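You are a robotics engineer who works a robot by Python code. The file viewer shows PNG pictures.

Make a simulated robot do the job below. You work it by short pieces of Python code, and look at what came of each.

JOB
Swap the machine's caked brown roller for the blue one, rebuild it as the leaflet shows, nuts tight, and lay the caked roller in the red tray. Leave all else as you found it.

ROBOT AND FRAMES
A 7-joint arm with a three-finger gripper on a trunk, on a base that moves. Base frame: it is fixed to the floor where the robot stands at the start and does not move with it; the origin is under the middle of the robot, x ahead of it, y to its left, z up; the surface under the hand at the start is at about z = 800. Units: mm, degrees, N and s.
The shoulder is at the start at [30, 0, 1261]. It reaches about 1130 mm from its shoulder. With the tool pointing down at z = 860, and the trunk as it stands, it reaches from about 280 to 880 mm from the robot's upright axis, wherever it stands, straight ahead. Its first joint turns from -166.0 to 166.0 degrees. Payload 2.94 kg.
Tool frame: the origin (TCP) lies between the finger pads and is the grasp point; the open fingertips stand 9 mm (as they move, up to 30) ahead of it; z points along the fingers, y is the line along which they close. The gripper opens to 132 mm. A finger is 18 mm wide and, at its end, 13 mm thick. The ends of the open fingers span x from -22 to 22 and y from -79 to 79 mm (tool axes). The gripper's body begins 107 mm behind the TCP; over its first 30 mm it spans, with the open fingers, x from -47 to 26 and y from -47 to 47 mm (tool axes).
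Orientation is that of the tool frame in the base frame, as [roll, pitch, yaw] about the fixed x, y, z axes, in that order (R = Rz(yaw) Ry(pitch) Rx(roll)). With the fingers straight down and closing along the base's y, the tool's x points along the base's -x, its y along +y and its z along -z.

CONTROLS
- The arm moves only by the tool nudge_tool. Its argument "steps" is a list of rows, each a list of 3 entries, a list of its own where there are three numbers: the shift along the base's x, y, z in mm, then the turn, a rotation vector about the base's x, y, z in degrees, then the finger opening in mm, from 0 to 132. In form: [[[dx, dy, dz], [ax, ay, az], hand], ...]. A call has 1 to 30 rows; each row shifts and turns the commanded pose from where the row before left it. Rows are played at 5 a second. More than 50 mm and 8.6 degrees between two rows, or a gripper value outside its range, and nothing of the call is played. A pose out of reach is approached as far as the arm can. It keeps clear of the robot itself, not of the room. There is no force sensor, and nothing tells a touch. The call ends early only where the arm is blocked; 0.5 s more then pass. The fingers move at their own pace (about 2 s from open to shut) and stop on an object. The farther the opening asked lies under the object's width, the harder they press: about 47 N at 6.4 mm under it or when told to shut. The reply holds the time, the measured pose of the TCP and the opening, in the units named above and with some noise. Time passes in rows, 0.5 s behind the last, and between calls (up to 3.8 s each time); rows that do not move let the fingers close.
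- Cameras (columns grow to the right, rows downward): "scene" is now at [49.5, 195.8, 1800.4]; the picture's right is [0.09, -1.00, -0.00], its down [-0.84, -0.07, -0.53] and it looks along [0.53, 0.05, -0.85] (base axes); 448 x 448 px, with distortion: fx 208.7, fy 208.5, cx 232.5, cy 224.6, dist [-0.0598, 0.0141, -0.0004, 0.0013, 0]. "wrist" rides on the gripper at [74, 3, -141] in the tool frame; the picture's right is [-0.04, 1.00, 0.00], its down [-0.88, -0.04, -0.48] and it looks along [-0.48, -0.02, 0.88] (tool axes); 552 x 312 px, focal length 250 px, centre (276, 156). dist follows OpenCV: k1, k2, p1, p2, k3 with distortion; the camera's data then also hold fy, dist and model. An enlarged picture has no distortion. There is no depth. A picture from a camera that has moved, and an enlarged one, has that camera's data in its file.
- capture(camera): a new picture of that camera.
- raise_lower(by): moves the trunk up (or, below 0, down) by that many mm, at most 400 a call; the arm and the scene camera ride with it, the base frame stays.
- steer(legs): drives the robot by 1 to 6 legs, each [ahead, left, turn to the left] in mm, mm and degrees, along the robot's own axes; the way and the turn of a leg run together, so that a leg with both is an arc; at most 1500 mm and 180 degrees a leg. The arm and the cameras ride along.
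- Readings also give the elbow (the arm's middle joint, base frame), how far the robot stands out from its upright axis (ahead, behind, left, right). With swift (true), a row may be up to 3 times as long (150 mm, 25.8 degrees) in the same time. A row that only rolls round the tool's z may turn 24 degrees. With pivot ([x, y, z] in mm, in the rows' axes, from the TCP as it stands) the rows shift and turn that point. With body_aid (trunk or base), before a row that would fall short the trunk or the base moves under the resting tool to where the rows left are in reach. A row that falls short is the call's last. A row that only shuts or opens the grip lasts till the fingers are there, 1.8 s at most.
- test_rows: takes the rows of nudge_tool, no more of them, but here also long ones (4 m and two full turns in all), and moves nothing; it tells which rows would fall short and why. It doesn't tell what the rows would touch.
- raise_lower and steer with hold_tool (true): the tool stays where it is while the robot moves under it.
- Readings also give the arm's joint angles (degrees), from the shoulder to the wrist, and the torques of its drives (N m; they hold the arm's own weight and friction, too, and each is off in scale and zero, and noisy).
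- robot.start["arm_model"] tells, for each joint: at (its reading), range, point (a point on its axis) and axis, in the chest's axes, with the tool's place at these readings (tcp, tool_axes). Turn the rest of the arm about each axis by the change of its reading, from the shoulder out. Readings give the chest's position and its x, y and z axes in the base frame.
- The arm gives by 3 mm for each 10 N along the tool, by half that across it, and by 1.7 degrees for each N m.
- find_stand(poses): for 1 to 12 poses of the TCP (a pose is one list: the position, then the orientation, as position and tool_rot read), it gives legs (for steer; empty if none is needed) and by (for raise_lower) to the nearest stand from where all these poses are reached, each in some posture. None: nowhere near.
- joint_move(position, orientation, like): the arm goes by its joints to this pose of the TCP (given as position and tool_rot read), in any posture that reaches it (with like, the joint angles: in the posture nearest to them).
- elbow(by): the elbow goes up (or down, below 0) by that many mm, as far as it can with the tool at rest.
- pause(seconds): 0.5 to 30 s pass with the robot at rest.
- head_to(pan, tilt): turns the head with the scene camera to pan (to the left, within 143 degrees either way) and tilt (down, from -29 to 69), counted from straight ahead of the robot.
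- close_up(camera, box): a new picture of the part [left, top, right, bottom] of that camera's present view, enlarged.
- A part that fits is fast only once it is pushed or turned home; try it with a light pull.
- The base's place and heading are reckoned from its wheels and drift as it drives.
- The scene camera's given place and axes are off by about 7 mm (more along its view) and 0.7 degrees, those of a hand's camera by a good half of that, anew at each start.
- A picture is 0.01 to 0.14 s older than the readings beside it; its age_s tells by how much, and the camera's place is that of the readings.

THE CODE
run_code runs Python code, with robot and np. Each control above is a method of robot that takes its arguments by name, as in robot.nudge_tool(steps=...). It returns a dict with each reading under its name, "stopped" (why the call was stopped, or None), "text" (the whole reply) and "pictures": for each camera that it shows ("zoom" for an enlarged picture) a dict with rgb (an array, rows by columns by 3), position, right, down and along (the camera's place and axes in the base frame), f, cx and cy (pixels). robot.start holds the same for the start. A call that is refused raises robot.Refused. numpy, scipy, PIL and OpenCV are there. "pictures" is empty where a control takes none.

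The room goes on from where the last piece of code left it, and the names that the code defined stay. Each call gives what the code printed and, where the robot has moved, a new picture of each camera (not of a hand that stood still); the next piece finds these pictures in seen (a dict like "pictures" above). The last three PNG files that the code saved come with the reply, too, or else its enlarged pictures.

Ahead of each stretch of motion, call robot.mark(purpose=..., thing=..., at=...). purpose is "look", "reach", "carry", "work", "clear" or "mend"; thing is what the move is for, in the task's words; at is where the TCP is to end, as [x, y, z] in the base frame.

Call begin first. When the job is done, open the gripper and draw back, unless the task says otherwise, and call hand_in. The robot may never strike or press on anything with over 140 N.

Request:
begin()

```text
The code runs in /workdir/runs/start0.
time_s: 0.0
position: [460.9, -186.7, 1113.6]
tool_rot: [-180.0, -0.1, -179.9]
gripper_width: 132.0
joint angles: [23.6, 2.1, 27.5, 107.5, 0.1, 42.8, -23.7]
joint torques: [0.9, -19.04, -21.64, -12.86, -0.16, 0.29, -0.21]
elbow: [172.5, -63.3, 1661.3]
trunk travel left (down, up): [-325.0, 215.0]
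robot x, y, heading: [-1.7, 2.2, 0.3]
stands out: [526.0, 270.0, 277.0, 276.0]
chest position: [4.7, -0.7, 1260.1]
chest axes: [[1.0, 0.0, -0.0035], [0.0, 1.0, 0.0003], [0.0035, -0.0003, 1.0]]
head pan, tilt: [5.0, 57.8]
at 0 s; pictures: scene, wrist
```

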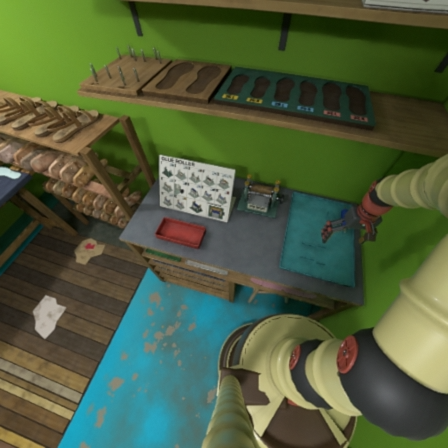

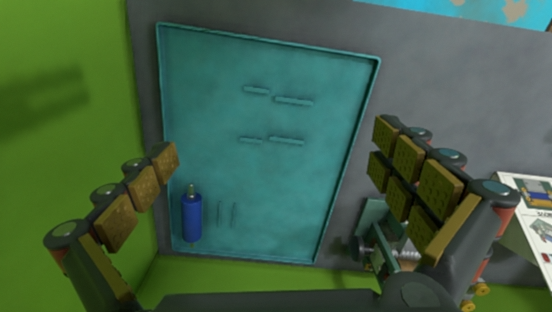

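```python
from PIL import Image
import cv2, json
print(robot.start.keys())
print(robot.start["arm_model"])
def sv(r,name,key='zoom',scale=None):
    im=Image.fromarray(r['pictures'][key]['rgb'])
    if scale: im=im.resize((int(im.width*scale),int(im.height*scale)),Image.LANCZOS)
    im.save(name); print(name, im.size)
r1=robot.close_up(camera="scene",box=[155,148,240,233]); sv(r1,'leaf.png')
r2=robot.close_up(camera="scene",box=[225,160,300,235]); sv(r2,'mach.png')
r3=robot.close_up(camera="scene",box=[120,130,380,330]); sv(r3,'table.png')
print(r1['text'])
print({k:v for k,v in r1['pictures']['zoom'].items() if k!='rgb'})
```

```text
dict_keys(['stopped', 'text', 'time_s', 'position', 'tool_rot', 'gripper_width', 'joint angles', 'joint torques', 'elbow', 'trunk travel left (down, up)', 'robot x, y, heading', 'stands out', 'chest position', 'chest axes', 'head pan, tilt', 'pictures', 'arm_model'])
{'at': [23.62, 2.09, 27.48, 107.46, 0.08, 42.84, -23.67], 'range': [[-164.0, 164.0], [-84.0, 118.0], [-26.0, 95.0], [2.0, 147.0], [-164.0, 164.0], [-115.0, 115.0], [-172.0, 172.0]], 'point': [[26.2, 0.3, -176.8], [25.6, 0.4, 1.2], [32.3, -2.8, 224.6], [166.0, -61.4, 399.1], [276.6, -109.7, 331.2], [452.6, -186.4, 126.4], [453.0, -186.4, 56.4]], 'axis': [[0.0035, -0.0003, -1.0], [0.4006, 0.9163, 0.0011], [0.4006, 0.9163, 0.0011], [0.4006, 0.9163, 0.0011], [0.627, -0.2733, -0.7295], [0.4015, 0.9159, 0.002], [0.0059, -0.0004, -1.0]], 'slides': [False, False, False, False, False, False, False], 'tcp': [454.2, -186.5, -141.6], 'tool_axes': [[-1.0, 0.0, -0.0059], [0.0, 1.0, -0.0004], [0.0059, -0.0004, -1.0]]}
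leaf.png (448, 448)
mach.png (448, 448)
table.png (448, 448)
5.18 times; it has an f, cx and cy of its own
{'position': array([  49.5,  195.8, 1800.4]), 'right': array([ 8.680e-02, -9.962e-01, -6.000e-04]), 'down': array([-0.8445, -0.0732, -0.5305]), 'along': array([ 0.5285,  0.0465, -0.8477]), 'f': 1081.7, 'cx': 408.8, 'cy': 403.9, 'age_s': 0.028}
at 0 s; pictures: leaf.png, mach.png, table.png
```

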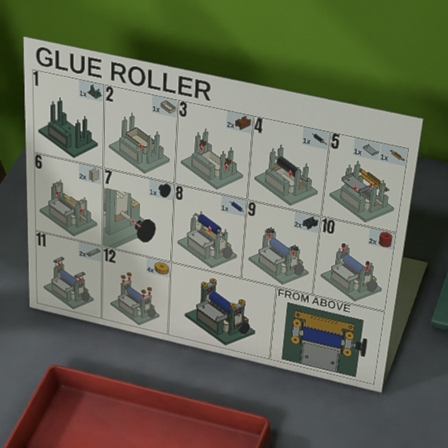

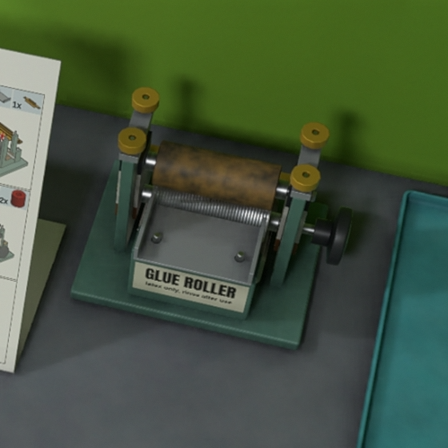

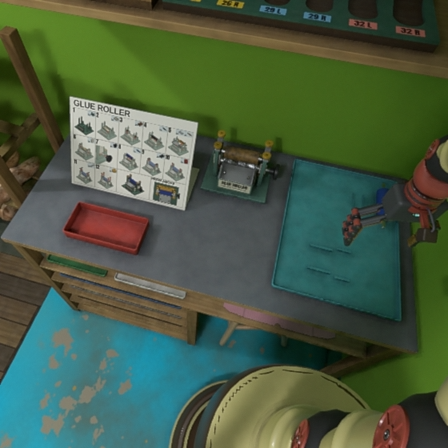

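```python
r=robot.close_up(camera="scene",box=[158,180,200,222]); sv(r,'a.png',scale=2)
r=robot.close_up(camera="scene",box=[190,183,235,228]); sv(r,'b.png',scale=2)
r=robot.close_up(camera="scene",box=[238,168,290,220]); sv(r,'c.png',scale=2)
print(r['text'])
```

```text
a.png (896, 896)
b.png (896, 896)
c.png (896, 896)
8.54 times; it has an f, cx and cy of its own
at 0 s; pictures: a.png, b.png, c.png
```

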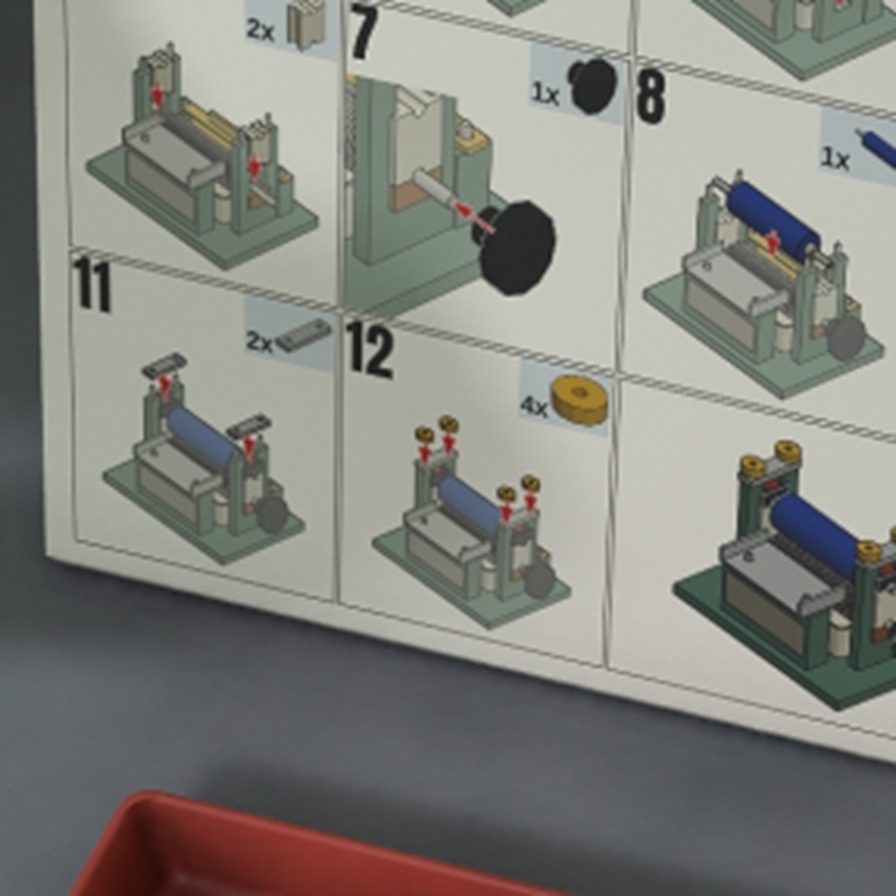

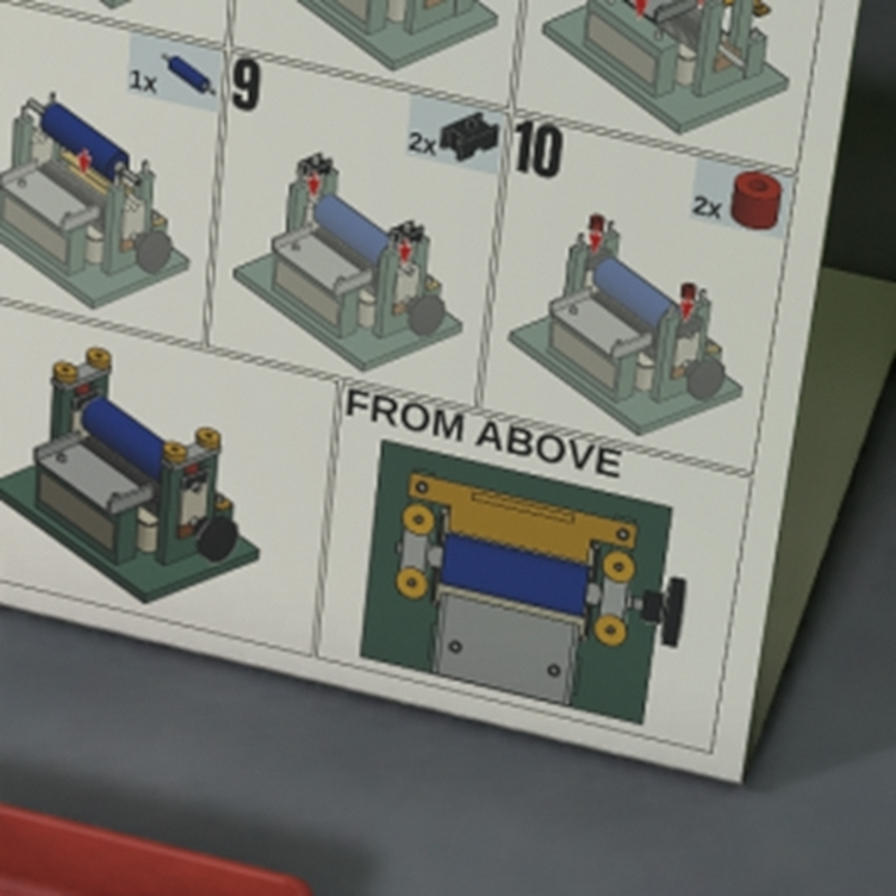

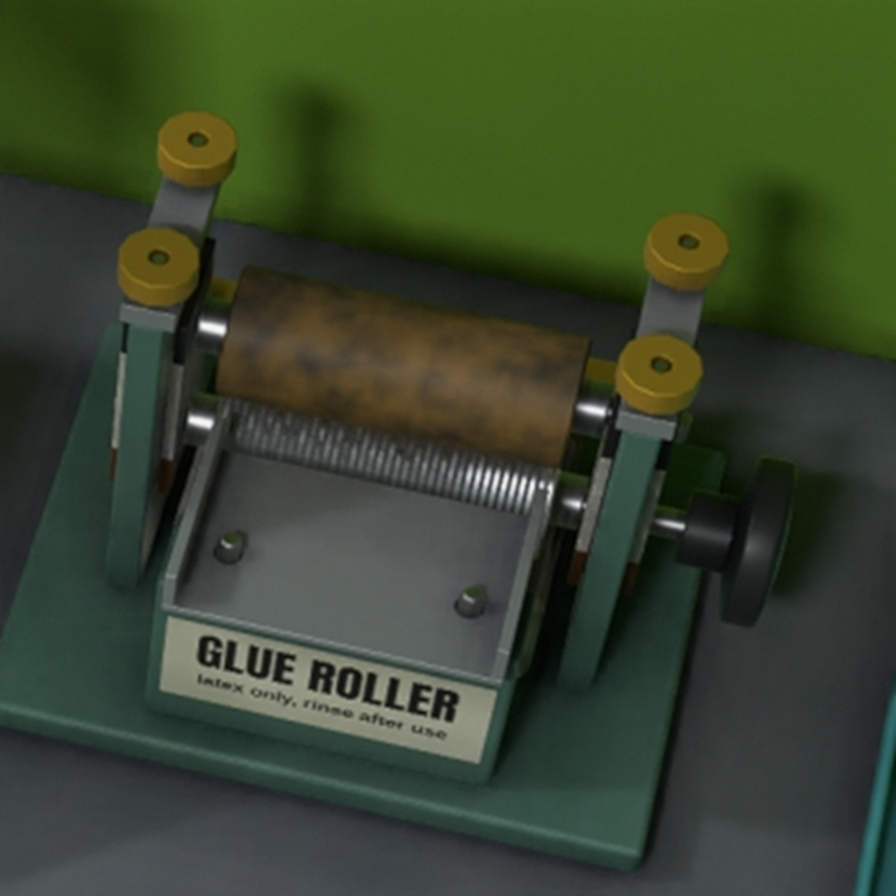

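```python
r=robot.close_up(camera="scene",box=[158,155,200,197]); sv(r,'a.png',scale=2)
r=robot.close_up(camera="scene",box=[195,160,240,205]); sv(r,'b.png',scale=2)
r=robot.close_up(camera="wrist",box=[140,10,400,280]); sv(r,'c.png',scale=2)
print(r['text']); print({k:v for k,v in r['pictures']['zoom'].items() if k!='rgb'})
for c in ['scene','wrist']:
    print({k:v for k,v in robot.start['pictures'][c].items() if k!='rgb'})
```

```text
a.png (896, 896)
b.png (896, 896)
c.png (1104, 624)
1.16 times; it has an f, cx and cy of its own
{'position': array([ 387.7, -183.8, 1254.5]), 'right': array([4.310e-02, 9.991e-01, 4.000e-04]), 'down': array([ 0.8791, -0.038 ,  0.4752]), 'along': array([ 0.4748, -0.0202, -0.8799]), 'f': 289.1, 'cx': 282.9, 'cy': 168.7, 'age_s': 0.033}
{'position': array([  49.5,  195.8, 1800.4]), 'right': array([ 8.680e-02, -9.962e-01, -6.000e-04]), 'down': array([-0.8445, -0.0732, -0.5305]), 'along': array([ 0.5285,  0.0465, -0.8477]), 'f': 208.7, 'cx': 232.5, 'cy': 224.6, 'fy': 208.5, 'dist': array([-0.0598,  0.0141, -0.0004,  0.0013,  0.    ]), 'model': 'radial', 'age_s': 0.028}
{'position': array([ 387.7, -183.8, 1254.5]), 'right': array([4.310e-02, 9.991e-01, 4.000e-04]), 'down': array([ 0.8791, -0.038 ,  0.4752]), 'along': array([ 0.4748, -0.0202, -0.8799]), 'f': 250.2, 'cx': 276.0, 'cy': 156.0, 'age_s': 0.033}
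at 0 s; pictures: a.png, b.png, c.png
```

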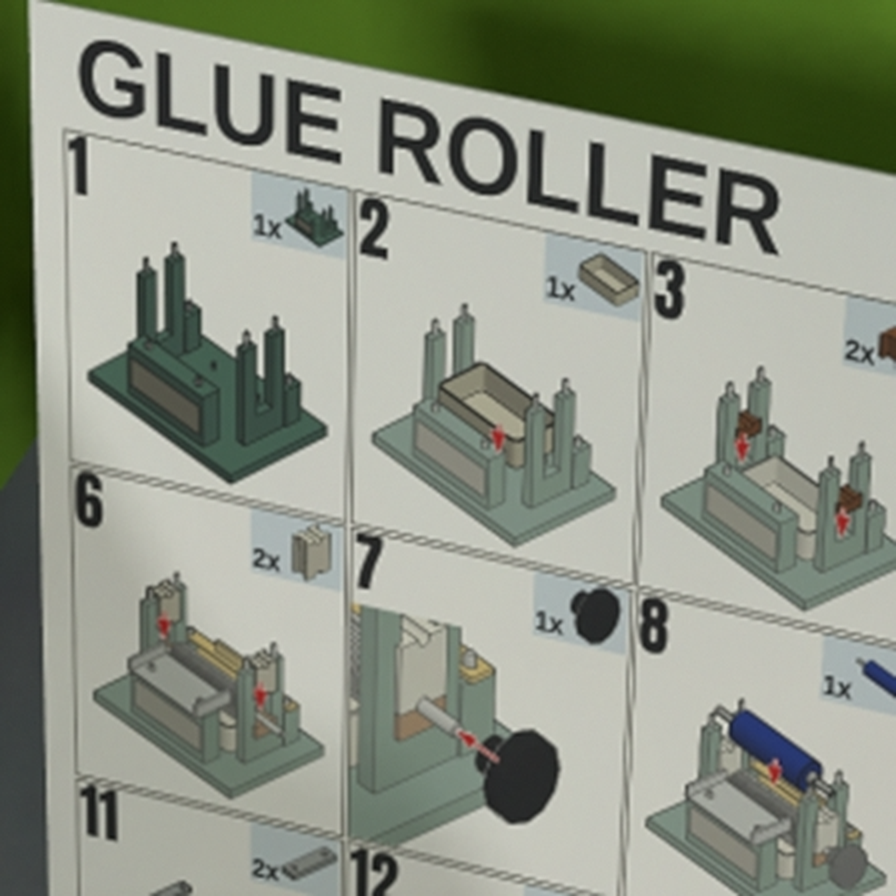

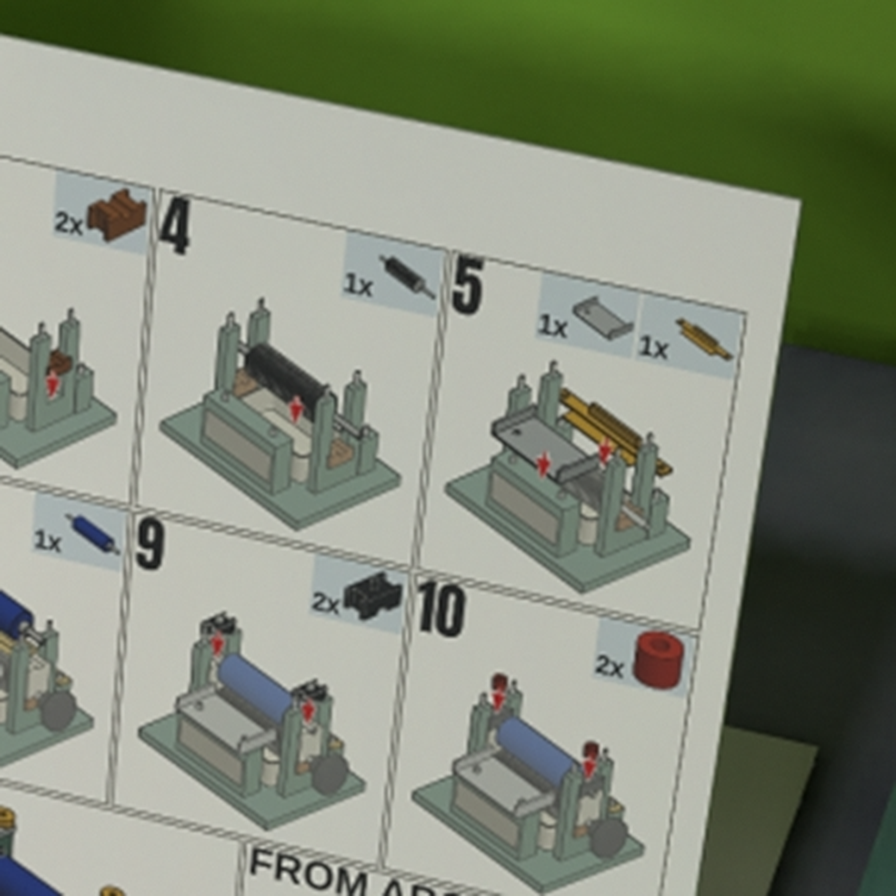

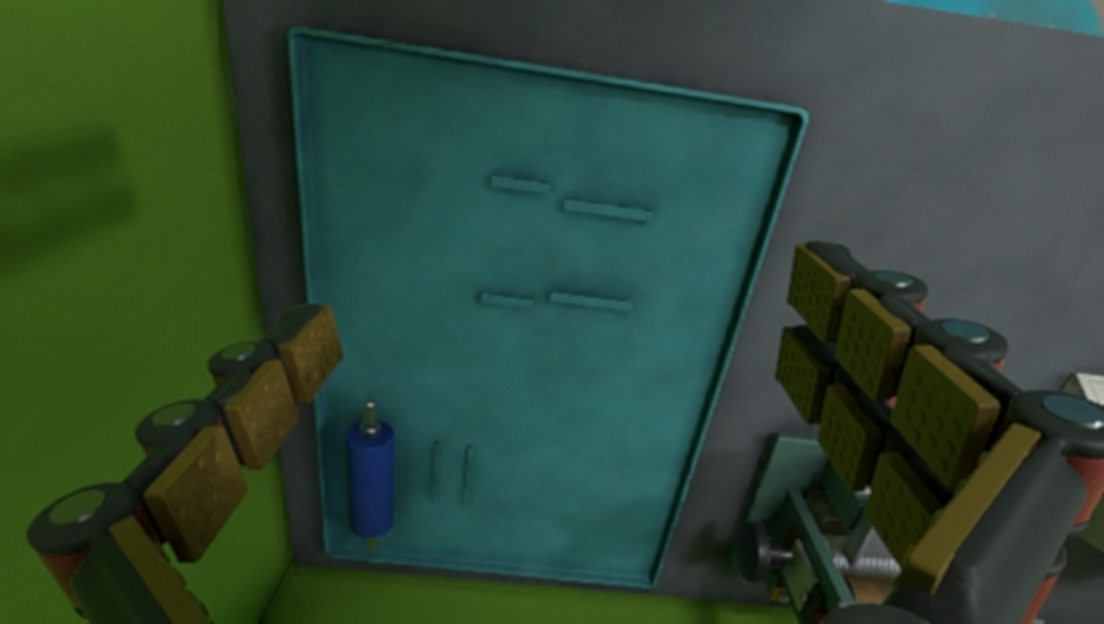

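```python
from scipy.spatial.transform import Rotation as Rot
np.set_printoptions(precision=1,suppress=True,linewidth=150)
def ray(p,u,v):
    if 'dist' in p and p.get('dist') is not None and np.any(np.abs(p['dist'])>0):
        K=np.array([[p['f'],0,p['cx']],[0,p.get('fy',p['f']),p['cy']],[0,0,1]])
        x,y=cv2.undistortPoints(np.array([[[u,v]]],float),K,np.array(p['dist'],float))[0,0]
    else:
        x=(u-p['cx'])/p['f']; y=(v-p['cy'])/p['f']
    d=np.array(p['along'])+x*np.array(p['right'])+y*np.array(p['down'])
    return np.array(p['position'],float),d/np.linalg.norm(d)
def onz(p,u,v,z):
    o,d=ray(p,u,v); return o+d*(z-o[2])/d[2]
def proj(p,X):
    X=np.atleast_2d(np.array(X,float))-p['position']
    x=X@p['right']/(X@p['along']); y=X@p['down']/(X@p['along'])
    if 'dist' in p and p.get('dist') is not None:
        k1,k2,p1,p2,k3=p['dist']; r2=x*x+y*y; g=1+k1*r2+k2*r2*r2+k3*r2**3
        x,y=x*g+2*p1*x*y+p2*(r2+2*x*x), y*g+p1*(r2+2*y*y)+2*p2*x*y
    return np.squeeze(np.stack([p['cx']+p['f']*x,p['cy']+p.get('fy',p['f'])*y],1))
def tri(*obs):
    A=np.zeros((3,3));b=np.zeros(3);L=[]
    for p,u,v in obs:
        o,d=ray(p,u,v);M=np.eye(3)-np.outer(d,d);A+=M;b+=M@o;L.append((o,M))
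    X=np.linalg.solve(A,b)
    return X,[float(np.linalg.norm(M@(X-o)).round(2)) for o,M in L]
S0=robot.start['pictures']['scene'];W0=robot.start['pictures']['wrist']
ZM=robot.close_up(camera="scene",box=[238,168,290,220])['pictures']['zoom']
ZT=r3['pictures']['zoom']; ZW=r['pictures']['zoom']
# mat corners
print('mat near-left', tri((ZT,273,287),(ZW,806/2,113/2)))
print('mat near-right', tri((ZT,401,318),(ZW,291/2,31/2)))
print('mat far-left', tri((ZT,295,159),(ZW,655/2,585/2)))
print('base near right', tri((ZM,640/2,855/2),(ZW,778/2,437/2)))
for n,(u,v) in dict(FL=(158,258),BL=(197,139),FR=(660,366),BR=(688,241)).items():
    print(n,[onz(ZM,u/2,v/2,z) for z in (920,940,960)])
for n,(u,v) in dict(t1=(80,203),t2=(150,218),t3=(138,252),t4=(64,234)).items(): print(n,onz(ZT,u,v,825))
for n,(u,v) in dict(rollerN=(370,408),rollerF=(373,546),r1a=(492,180),r1b=(548,187),r2a=(565,205),r2b=(650,214),r3a=(480,298),r3b=(533,302),r4a=(552,297),r4b=(631,305),c1=(436,443),c2=(434,500),c3=(470,447),c4=(466,502)).items(): print(n,onz(ZW,u/2,v/2,810))
for n,(u,v) in dict(l1=(68,96),l2=(198,122),l3=(186,210),l4=(71,182)).items(): print(n,onz(ZT,u,v,800),onz(ZT,u,v,1000))
```

```text
mat near-left (array([446.6,  -9.5, 792.7]), [7.4, 7.4])
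mat near-right (array([ 382.6, -384.7,  776.9]), [0.55, 0.55])
mat far-left (array([ 938.2, -106.9,  817.5]), [2.62, 2.62])
base near right (array([744.1,   7.3, 804.9]), [4.22, 4.22])
FL [array([886.7, 184.8, 920. ]), array([867.6, 185. , 940. ]), array([848.6, 185.3, 960. ])]
BL [array([942.6, 174.2, 920. ]), array([922.4, 174.7, 940. ]), array([902.1, 175.2, 960. ])]
FR [array([853.3,  19.3, 920. ]), array([835. ,  23.3, 940. ]), array([816.7,  27.3, 960. ])]
BR [array([909.6,   8.6, 920. ]), array([890.1,  12.8, 940. ]), array([870.5,  17.1, 960. ])]
t1 [668.6 635.2 825. ]
t2 [630.2 390.  825. ]
t3 [504.5 408.3 825. ]
t4 [547.  655.2 825. ]
rollerN [ 694.6 -380.2  810. ]
rollerF [ 875.5 -414.1  810. ]
r1a [ 489.  -244.3  810. ]
r1b [ 496.1 -202.   810. ]
r2a [ 510.6 -189.6  810. ]
r2b [ 520.6 -123.4  810. ]
r3a [ 586.7 -264.6  810. ]
r3b [ 592.4 -220.3  810. ]
r4a [ 588.4 -203.9  810. ]
r4b [ 598.7 -137.4  810. ]
c1 [ 738.3 -324.7  810. ]
c2 [ 811.9 -337.8  810. ]
c3 [ 744.6 -292.4  810. ]
c4 [ 816.  -305.2  810. ]
l1 [1226.4  842.5  800. ] [ 991.1  713.2 1000. ]
l2 [1116.3  270.   800. ] [ 903.   255.2 1000. ]
l3 [687.5 277.  800. ] [ 560.   260.8 1000. ]
l4 [771.3 702.5 800. ] [ 627.   601.2 1000. ]
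at 0 s; pictures: 011_zoom.png
```

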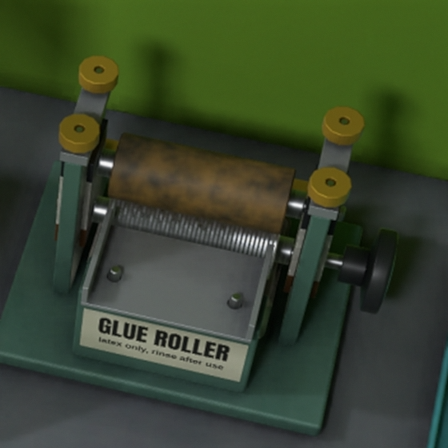

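```python
for n,(u,v) in dict(e1=(2,238),e2=(200,292),e3=(417,350),back1=(270,150),back2=(412,180)).items(): print(n,onz(ZT,u,v,800))
for n,(u,v) in dict(s1=(80,89),s2=(260,113),s3=(440,141),sb1=(120,52),sb2=(260,72),sb3=(440,100)).items(): print(n,[onz(S0,u,v,z) for z in (1300,1400,1500)])
rr=robot.close_up(camera="scene",box=[60,0,448,260]); sv(rr,'a.png',scale=2)
rr=robot.close_up(camera="scene",box=[200,250,400,448]); sv(rr,'b.png',scale=2)
print(robot.find_stand(poses=[[890,175,960,180,0,170],[890,10,960,180,0,170],[590,520,860,180,0,170],[780,-400,830,180,0,80],[500,-220,820,180,0,170]])['text'])
import inspect
print([m for m in dir(robot) if not m.startswith('_')])
```

```text
e1 [527.7 864.3 800. ]
e2 [401.9 207.  800. ]
e3 [ 289.9 -395.8  800. ]
back1 [988.3 -17.9 800. ]
back2 [ 886.8 -525.9  800. ]
s1 [array([1122. , 1087.2, 1300. ]), array([ 907.7,  909.1, 1400. ]), array([ 693.3,  730.9, 1500. ])]
s2 [array([ 944.2,  154. , 1300. ]), array([ 765.4,  162.3, 1400. ]), array([ 586.6,  170.7, 1500. ])]
s3 [array([ 830.7, -576.2, 1300. ]), array([ 674.6, -421.9, 1400. ]), array([ 518.5, -267.6, 1500. ])]
sb1 [array([1623.7, 1072.8, 1300. ]), array([1309.1,  897.6, 1400. ]), array([ 994.5,  722.3, 1500. ])]
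sb2 [array([1364. ,  159.2, 1300. ]), array([1101.3,  166.5, 1400. ]), array([ 838.6,  173.8, 1500. ])]
sb3 [array([1173.6, -733.4, 1300. ]), array([ 948.9, -547.7, 1400. ]), array([ 724.3, -362. , 1500. ])]
a.png (896, 896)
b.png (896, 896)
legs: [[150.0, 0.0, 0.0]]
by: 0.0
['Refused', 'start']
at 0 s; pictures: scene, wrist, a.png, b.png
```

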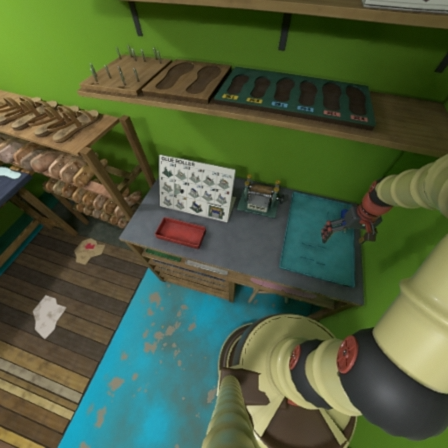

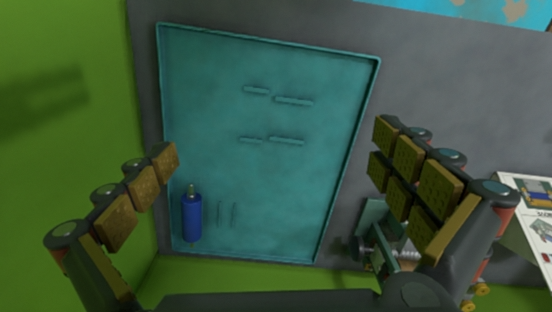

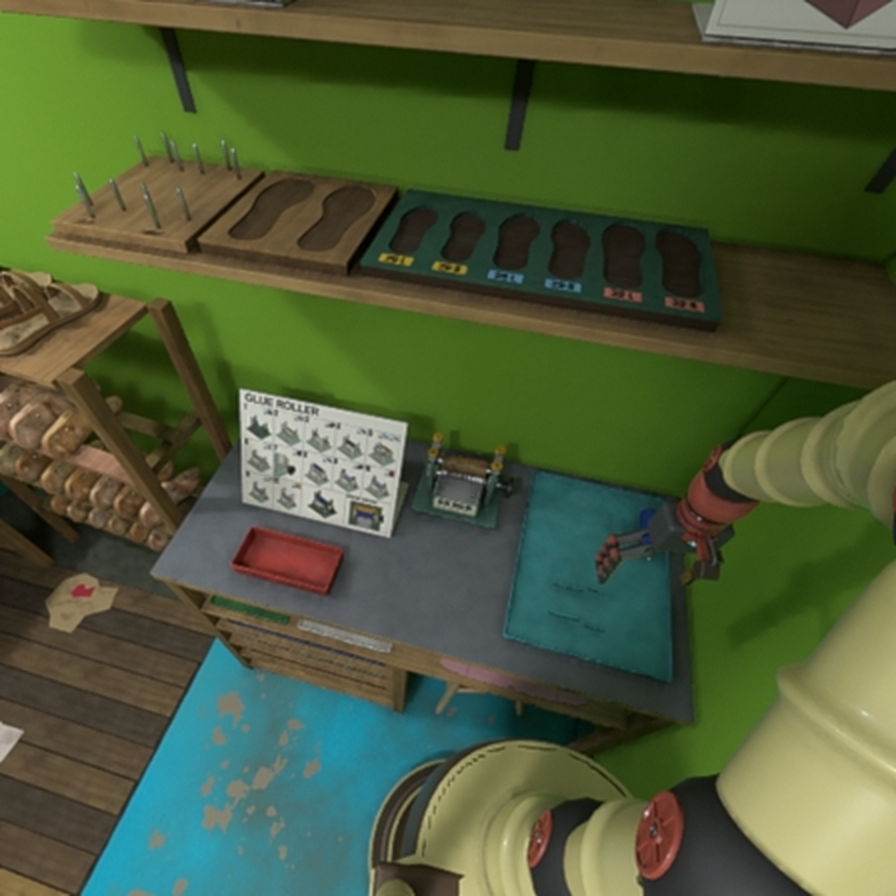

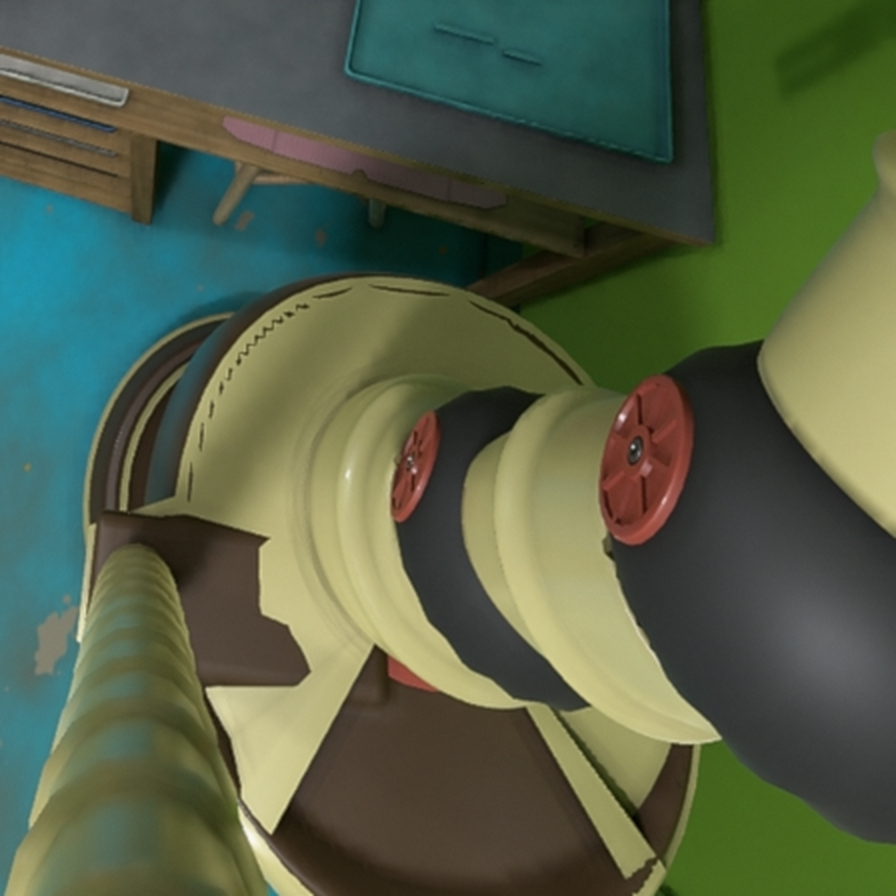

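```python
ZB=rr['pictures']['zoom']
def circfit(P):
    P=np.array(P)[:,:2];A=np.c_[2*P,np.ones(len(P))];s=np.linalg.lstsq(A,(P**2).sum(1),rcond=None)[0]
    return s[:2],np.sqrt(s[2]+s[0]**2+s[1]**2).round(1)
disc=[(187,500),(200,400),(235,330),(290,288),(380,277),(470,287),(540,332),(590,385)]
outer=[(152,495),(170,400),(210,335),(260,297),(330,276),(380,272)]
base=[(85,520),(92,450),(115,385),(160,340),(225,313)]
for z in (700,800,900,1000,1100): print('disc',z,circfit([onz(ZB,u/2,v/2,z) for u,v in disc]))
for z in (300,400,500,600,700,800,900): print('outer',z,circfit([onz(ZB,u/2,v/2,z) for u,v in outer]))
for z in (0,100,200,300,400): print('base',z,circfit([onz(ZB,u/2,v/2,z) for u,v in base]))
for n,(u,v) in dict(stool1=(218,222),stool2=(376,226),drawer=(145,224),leg=(495,300),corner=(714,244)).items(): print(n,onz(ZB,u/2,v/2,0),onz(ZB,u/2,v/2,800))
for n,(u,v) in dict(pink1=(226,130),pink2=(350,170),pink3=(500,207)).items(): print(n,[onz(ZB,u/2,v/2,z) for z in (450,650,750)])
```

```text
disc 700 (array([  8.7, -82.8]), np.float64(238.3))
disc 800 (array([ 12.4, -57.4]), np.float64(216.6))
disc 900 (array([ 16.2, -32.1]), np.float64(195.0))
disc 1000 (array([19.9, -6.8]), np.float64(173.3))
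disc 1100 (array([23.6, 18.5]), np.float64(151.6))
outer 300 (array([  -9.3, -130.3]), np.float64(315.7))
outer 400 (array([  -5.4, -108.6]), np.float64(294.7))
outer 500 (array([ -1.4, -86.9]), np.float64(273.7))
outer 600 (array([  2.5, -65.1]), np.float64(252.6))
outer 700 (array([  6.4, -43.4]), np.float64(231.6))
outer 800 (array([ 10.3, -21.7]), np.float64(210.5))
outer 900 (array([14.2,  0.1]), np.float64(189.5))
base 0 (array([-10.2,  15.6]), np.float64(279.8))
base 100 (array([-6.8, 25.7]), np.float64(264.2))
base 200 (array([-3.5, 35.7]), np.float64(248.7))
base 300 (array([-0.2, 45.7]), np.float64(233.1))
base 400 (array([ 3.1, 55.7]), np.float64(217.6))
stool1 [425.7  89.1   0. ] [258.5 136.5 800. ]
stool2 [ 445. -219.    0.] [269.2 -34.7 800. ]
drawer [409.5 231.3   0. ] [249.6 215.5 800. ]
leg [ 330.9 -434.5    0. ] [ 205.9 -154.4  800. ]
corner [ 468.2 -868.8    0. ] [ 282.1 -395.7  800. ]
pink1 [array([469.2, 109.4, 450. ]), array([407. , 122.2, 650. ]), array([376. , 128.6, 750. ])]
pink2 [array([424.3, -80.2, 450. ]), array([368.8, -39.4, 650. ]), array([341. , -18.9, 750. ])]
pink3 [array([ 389.1, -299.9,  450. ]), array([ 338.8, -226.5,  650. ]), array([ 313.7, -189.7,  750. ])]
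at 0 s; pictures: none, as the robot has not moved
```

```python
def brief(r):
    print({k:(np.round(r[k],1).tolist() if r.get(k) is not None and not isinstance(r[k],str) else r.get(k)) for k in ['time_s','position','tool_rot','gripper_width','joint angles','joint torques','elbow','stopped'] if k in r})
ZS0=robot.close_up(camera="scene",box=[60,0,448,260])['pictures']['zoom']
robot.mark(purpose="reach",thing="nuts of the machine",at=[571,-187,914])
r=robot.steer(legs=[[110,0,0]]); print(r['text'])
ZM1=robot.close_up(camera="scene",box=[225,175,305,255])['pictures']['zoom']
S1=robot.capture(camera="scene")['pictures']['scene']
W1=robot.capture(camera="wrist")['pictures']['wrist']
r=robot.raise_lower(by=-200); print(r['text'])
Image.fromarray(ZM1['rgb']).resize((896,896),Image.LANCZOS).save('a.png')
Image.fromarray(S1['rgb']).resize((896,896),Image.LANCZOS).save('b.png')
Image.fromarray(W1['rgb']).resize((1104,624),Image.LANCZOS).save('c.png')
```

```text
time_s: 2.0
position: [573.8, -186.4, 1114.7]
tool_rot: [-180.0, -0.2, -179.8]
gripper_width: 132.0
joint angles: [23.6, 2.2, 27.4, 107.3, 0.0, 43.0, -23.6]
joint torques: [1.67, -19.62, -21.86, -12.61, -0.06, 0.33, -0.3]
elbow: [284.7, -61.2, 1657.5]
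trunk travel left (down, up): [-325.0, 215.0]
robot x, y, heading: [109.6, -0.9, 0.2]
stands out: [528.0, 286.0, 277.0, 276.0]
chest position: [115.7, -1.2, 1260.3]
chest axes: [[1.0, 0.002, -0.0041], [-0.002, 1.0, 0.0004], [0.0041, -0.0004, 1.0]]
head pan, tilt: [5.0, 57.8]
time_s: 5.1
position: [572.1, -186.1, 915.5]
tool_rot: [-180.0, -0.1, -179.8]
gripper_width: 132.0
joint angles: [23.6, 1.9, 28.1, 106.9, 0.1, 42.9, -23.6]
joint torques: [1.29, -18.79, -21.68, -13.25, -0.11, 0.23, -0.29]
elbow: [284.3, -61.3, 1455.3]
trunk travel left (down, up): [-125.0, 415.0]
robot x, y, heading: [109.4, -0.9, 0.2]
stands out: [527.0, 286.0, 278.0, 276.0]
chest position: [115.5, -1.1, 1061.5]
chest axes: [[1.0, 0.002, -0.0034], [-0.002, 1.0, 0.0003], [0.0034, -0.0003, 1.0]]
head pan, tilt: [5.0, 57.8]
at 5 s; pictures: scene, wrist, a.png, b.png, c.png
```

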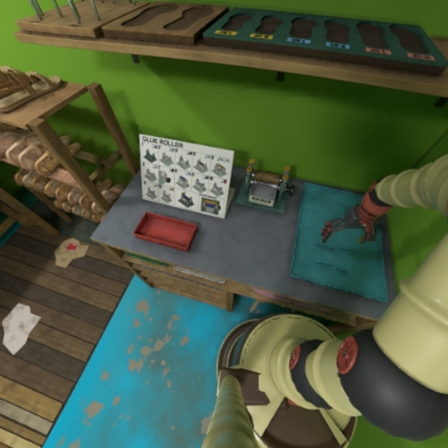

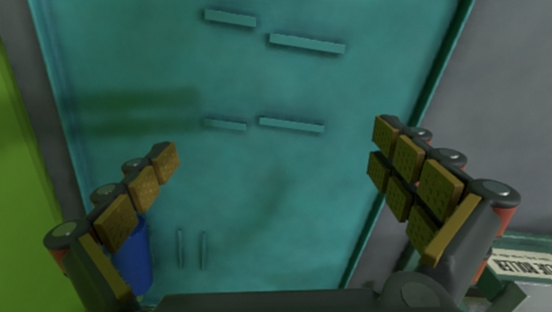

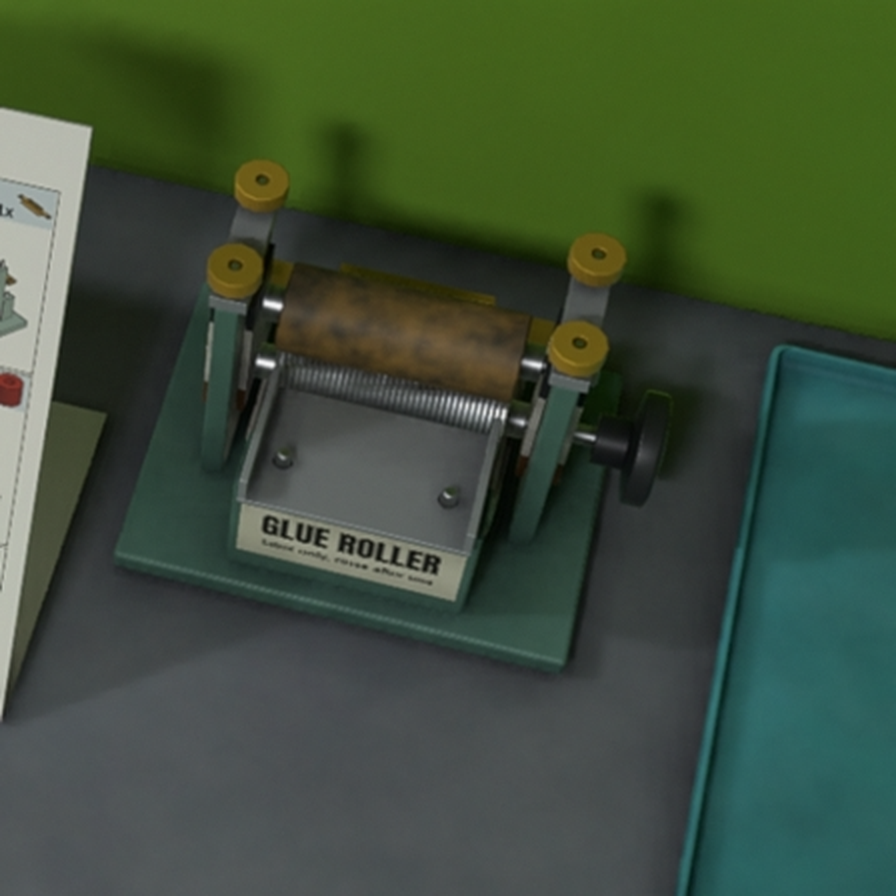

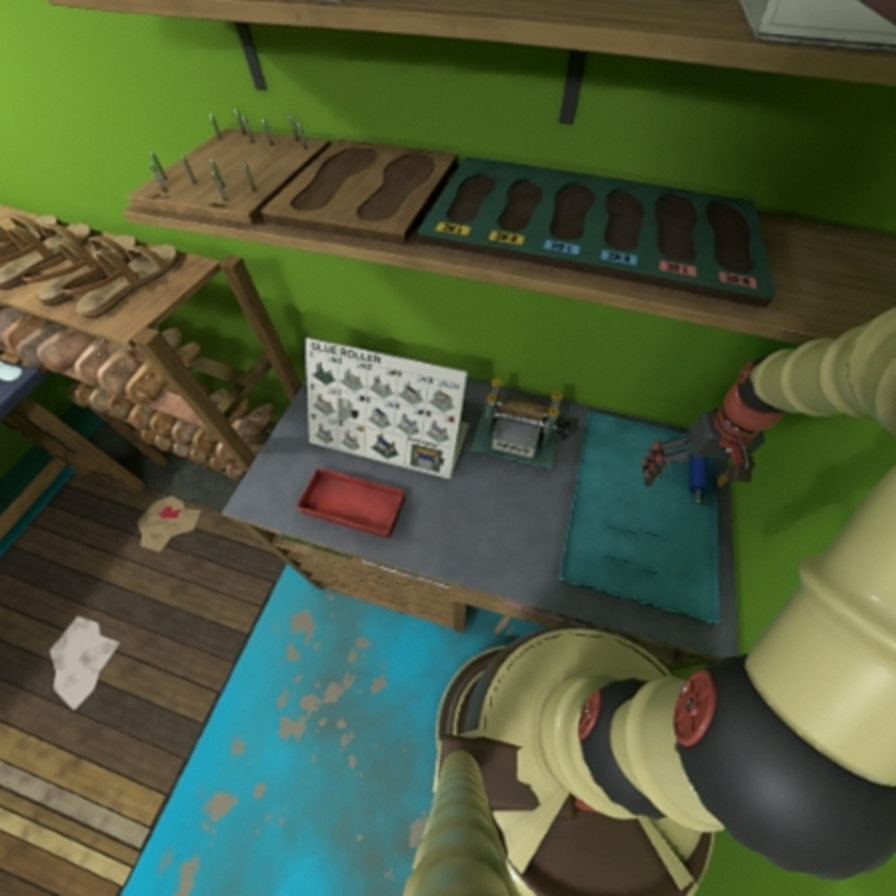

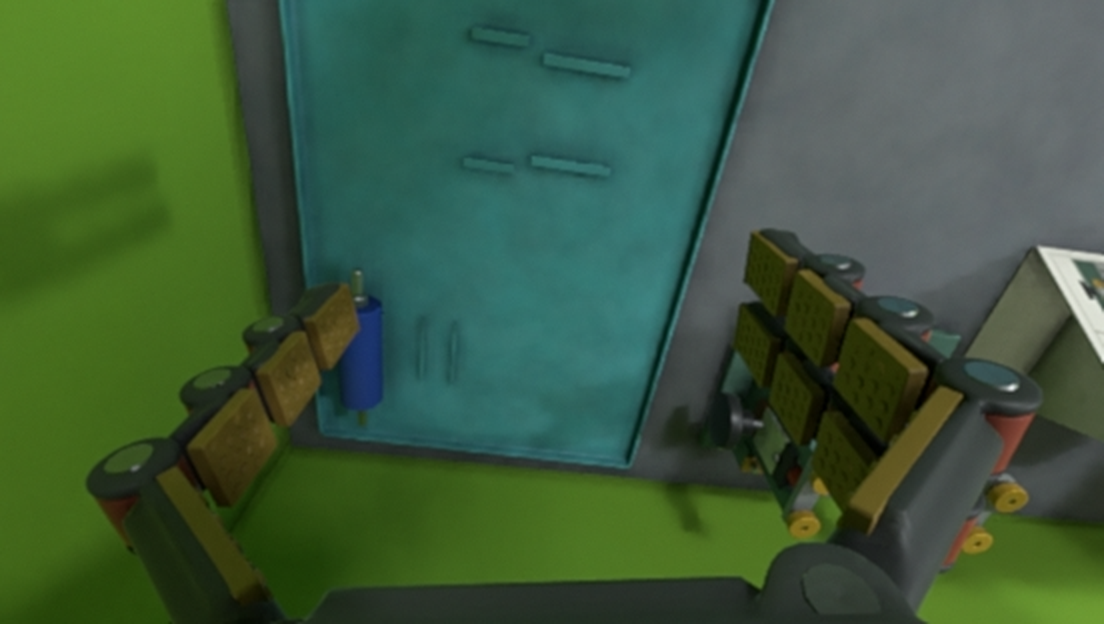

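```python
S2=seen['scene'];W2=seen['wrist']
ZM2=robot.close_up(camera="scene",box=[232,150,304,222])['pictures']['zoom']
ZS2=robot.close_up(camera="scene",box=[0,0,448,260])['pictures']['zoom']
ZH2=robot.close_up(camera="scene",box=[310,175,410,275])['pictures']['zoom']
def up(p,name,s=2): Image.fromarray(p['rgb']).resize((int(p['rgb'].shape[1]*s),int(p['rgb'].shape[0]*s)),Image.LANCZOS).save(name)
up(ZM2,'a.png');up(ZS2,'b.png');up(ZH2,'c.png')
```

```text
at 5 s; pictures: a.png, b.png, c.png
```

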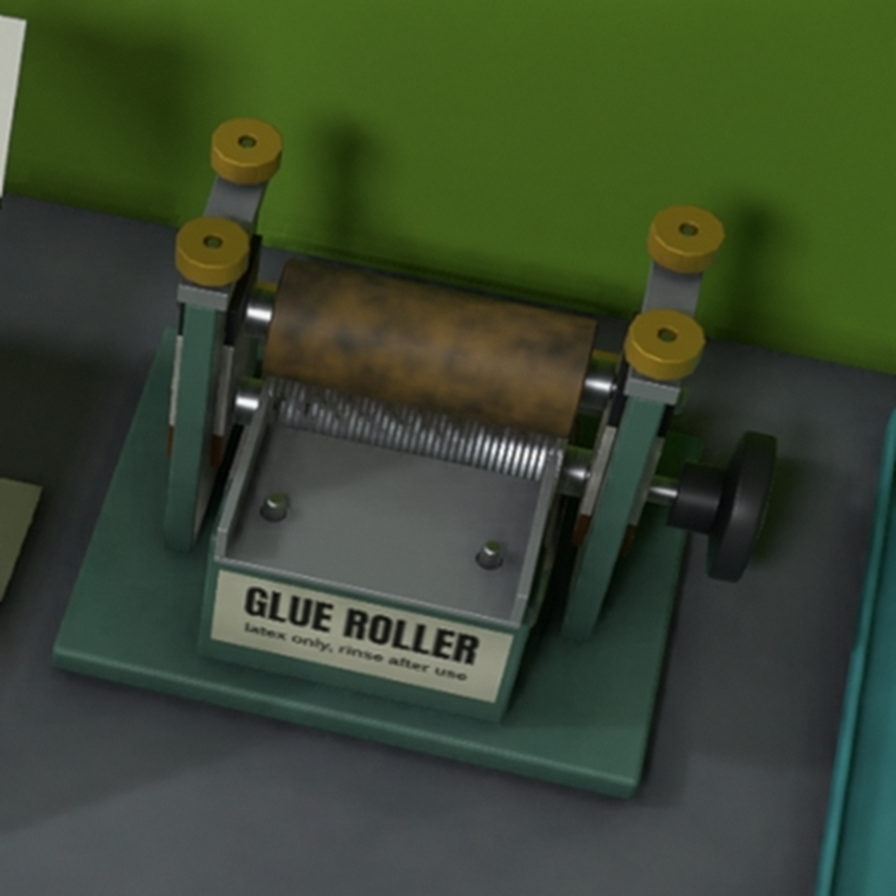

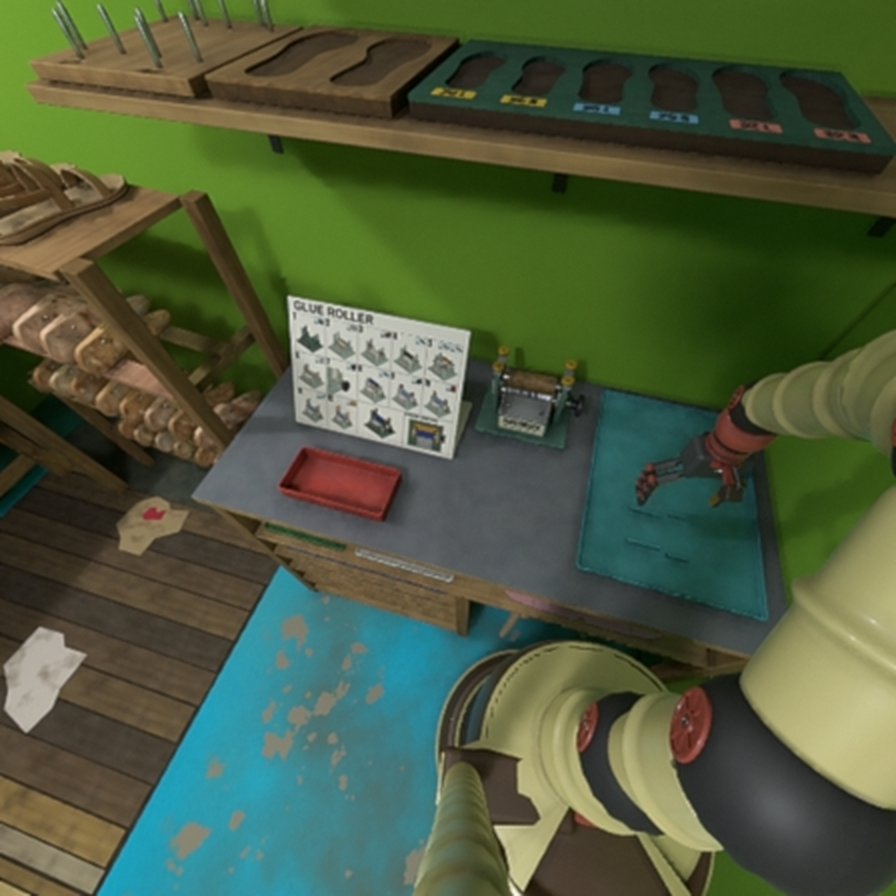

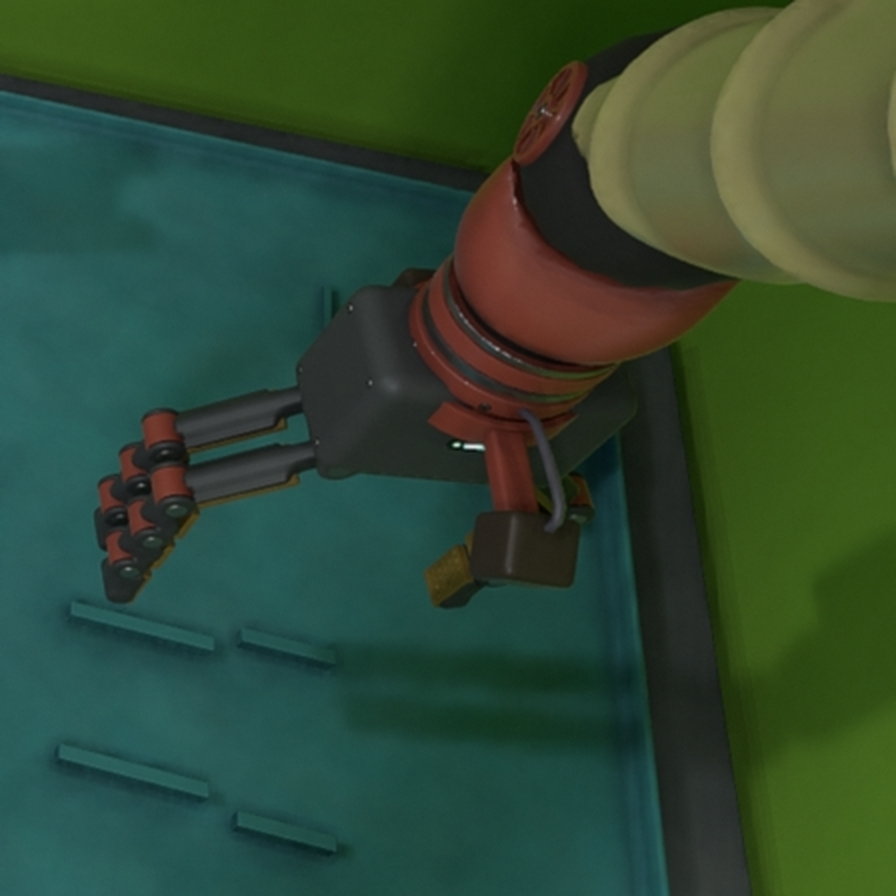

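```python
h=lambda p,u,v:(p,u/2,v/2)
print('shelf left corner bottom',tri(h(ZS0,52,249),h(S1,131,222),h(ZS2,37,101)))
print('teal mould front-left bottom',tri(h(ZS0,359,274),h(S1,418,242),h(ZS2,410,113)))
print('leaf TR',tri(h(ZS0,408,423),h(S1,467,372),h(ZS2,470,331),h(ZM1,92,127),h(ZM2,25,19)))
print('leaf BR',tri(h(ZS0,391,535),h(S1,451,477),h(ZS2,453,459),h(W1,1035,247)))
print('leaf TL',tri(h(ZS0,240,390),h(S1,305,339),h(ZS2,288,295)))
print('BL',tri(h(ZM,197,139),h(ZM1,262,180),h(ZM2,247,142),h(W1,977,543)))
print('FL',tri(h(ZM,158,258),h(ZM1,235,265),h(ZM2,213,242),h(W1,1009,498)))
print('BR',tri(h(ZM,688,241),h(ZM1,598,253),h(ZM2,688,230),h(W1,803,526)))
print('FR',tri(h(ZM,660,366),h(ZM1,579,343),h(ZM2,666,335)))
for z in (1380,1400,1420): print(z,[onz(ZS2,u/2,v/2,z) for u,v in [(37,101),(450,159),(880,213)]])
# bracket lower end on the wall
n=np.array([0.981,-0.195,0])
for u,v in [(560,192),(877,236)]:
    o,d=ray(ZS2,u/2,v/2); print('bracket',o+d*(972-n@o)/(n@d))
print('wall foot',[onz(ZM2,u/2,v/2,800) for u,v in [(5,197),(890,373)]])
print('wall foot',[onz(W1,u/2,v/2,800) for u,v in [(288,446),(700,481),(1100,523)]])
```

```text
shelf left corner bottom (array([ 834.2,  864.6, 1409.5]), [1.39, 0.7, 1.26])
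teal mould front-left bottom (array([ 761. ,  321.2, 1430.4]), [2.07, 1.28, 3.13])
leaf TR (array([ 828.1,  250.1, 1069. ]), [1.7, 0.74, 0.38, 1.73, 0.3])
leaf BR (array([693.9, 280.2, 795. ]), [3.17, 1.81, 2.92, 0.36])
leaf TL (array([ 893.6,  655.2, 1081.2]), [1.72, 3.46, 3.49])
BL (array([901.2, 175.2, 961.7]), [0.65, 2.07, 1.21, 1.51])
FL (array([850. , 185.3, 959.3]), [0.5, 1.77, 1.8, 0.36])
BR (array([870.4,  17.2, 961.8]), [1.15, 2.2, 0.96, 2.8])
FR (array([806. ,  30.2, 972.8]), [0.77, 1.24, 0.81])
1380 [array([ 940.7,  968.1, 1380. ]), array([ 779.4,  273.9, 1380. ]), array([ 679.5, -226.5, 1380. ])]
1400 [array([ 870.2,  898.5, 1400. ]), array([ 723.4,  266.8, 1400. ]), array([ 632.6, -188.4, 1400. ])]
1420 [array([ 799.7,  828.9, 1420. ]), array([ 667.5,  259.8, 1420. ]), array([ 585.6, -150.4, 1420. ])]
bracket [1009.8   95.5 1252.2]
bracket [ 904.7 -433.5 1249.3]
wall foot [array([1044.5,  275.9,  800. ]), array([ 970.2, -110.6,  800. ])]
wall foot [array([ 913.1, -518.3,  800. ]), array([992.4, -17. , 800. ]), array([1092.8,  524.3,  800. ])]
at 5 s; pictures: none, as the robot has not moved
```

```python
np.set_printoptions(precision=2,suppress=True,linewidth=150)
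for i in range(4):
    r=robot.capture(camera="wrist"); p=r['pictures']['wrist']; print(p['position'],p['along'].round(4).tolist(),p['right'].round(4).tolist(),r.get('position'),r.get('tool_rot'))
print(r.keys()); print(r['text'])
t=robot.test_rows(steps=[[[200,110,125],[0,0,-11],50],[[45,100,0],[0,0,-140],50],[[0,0,-58],[0,0,0],50],[[0,0,0],[0,0,150],50],[[0,0,0],[0,0,150],50],[[85,150,60],[0,0,-150],50]])
print(t['text'])
```

```text
[ 498.4 -184.6 1056.8] [0.4744, -0.0186, -0.8801] [0.0404, 0.9992, 0.0006] None None
[ 498.4 -184.6 1056.8] [0.4744, -0.0186, -0.8801] [0.0404, 0.9992, 0.0006] None None
[ 498.4 -184.6 1056.8] [0.4744, -0.0186, -0.8801] [0.0404, 0.9992, 0.0006] None None
[ 498.4 -184.6 1056.8] [0.4744, -0.0186, -0.8801] [0.0404, 0.9992, 0.0006] None None
dict_keys(['stopped', 'text', 'taken', 'pictures'])
taken
every row is in reach
at 5 s; pictures: scene, wrist
```

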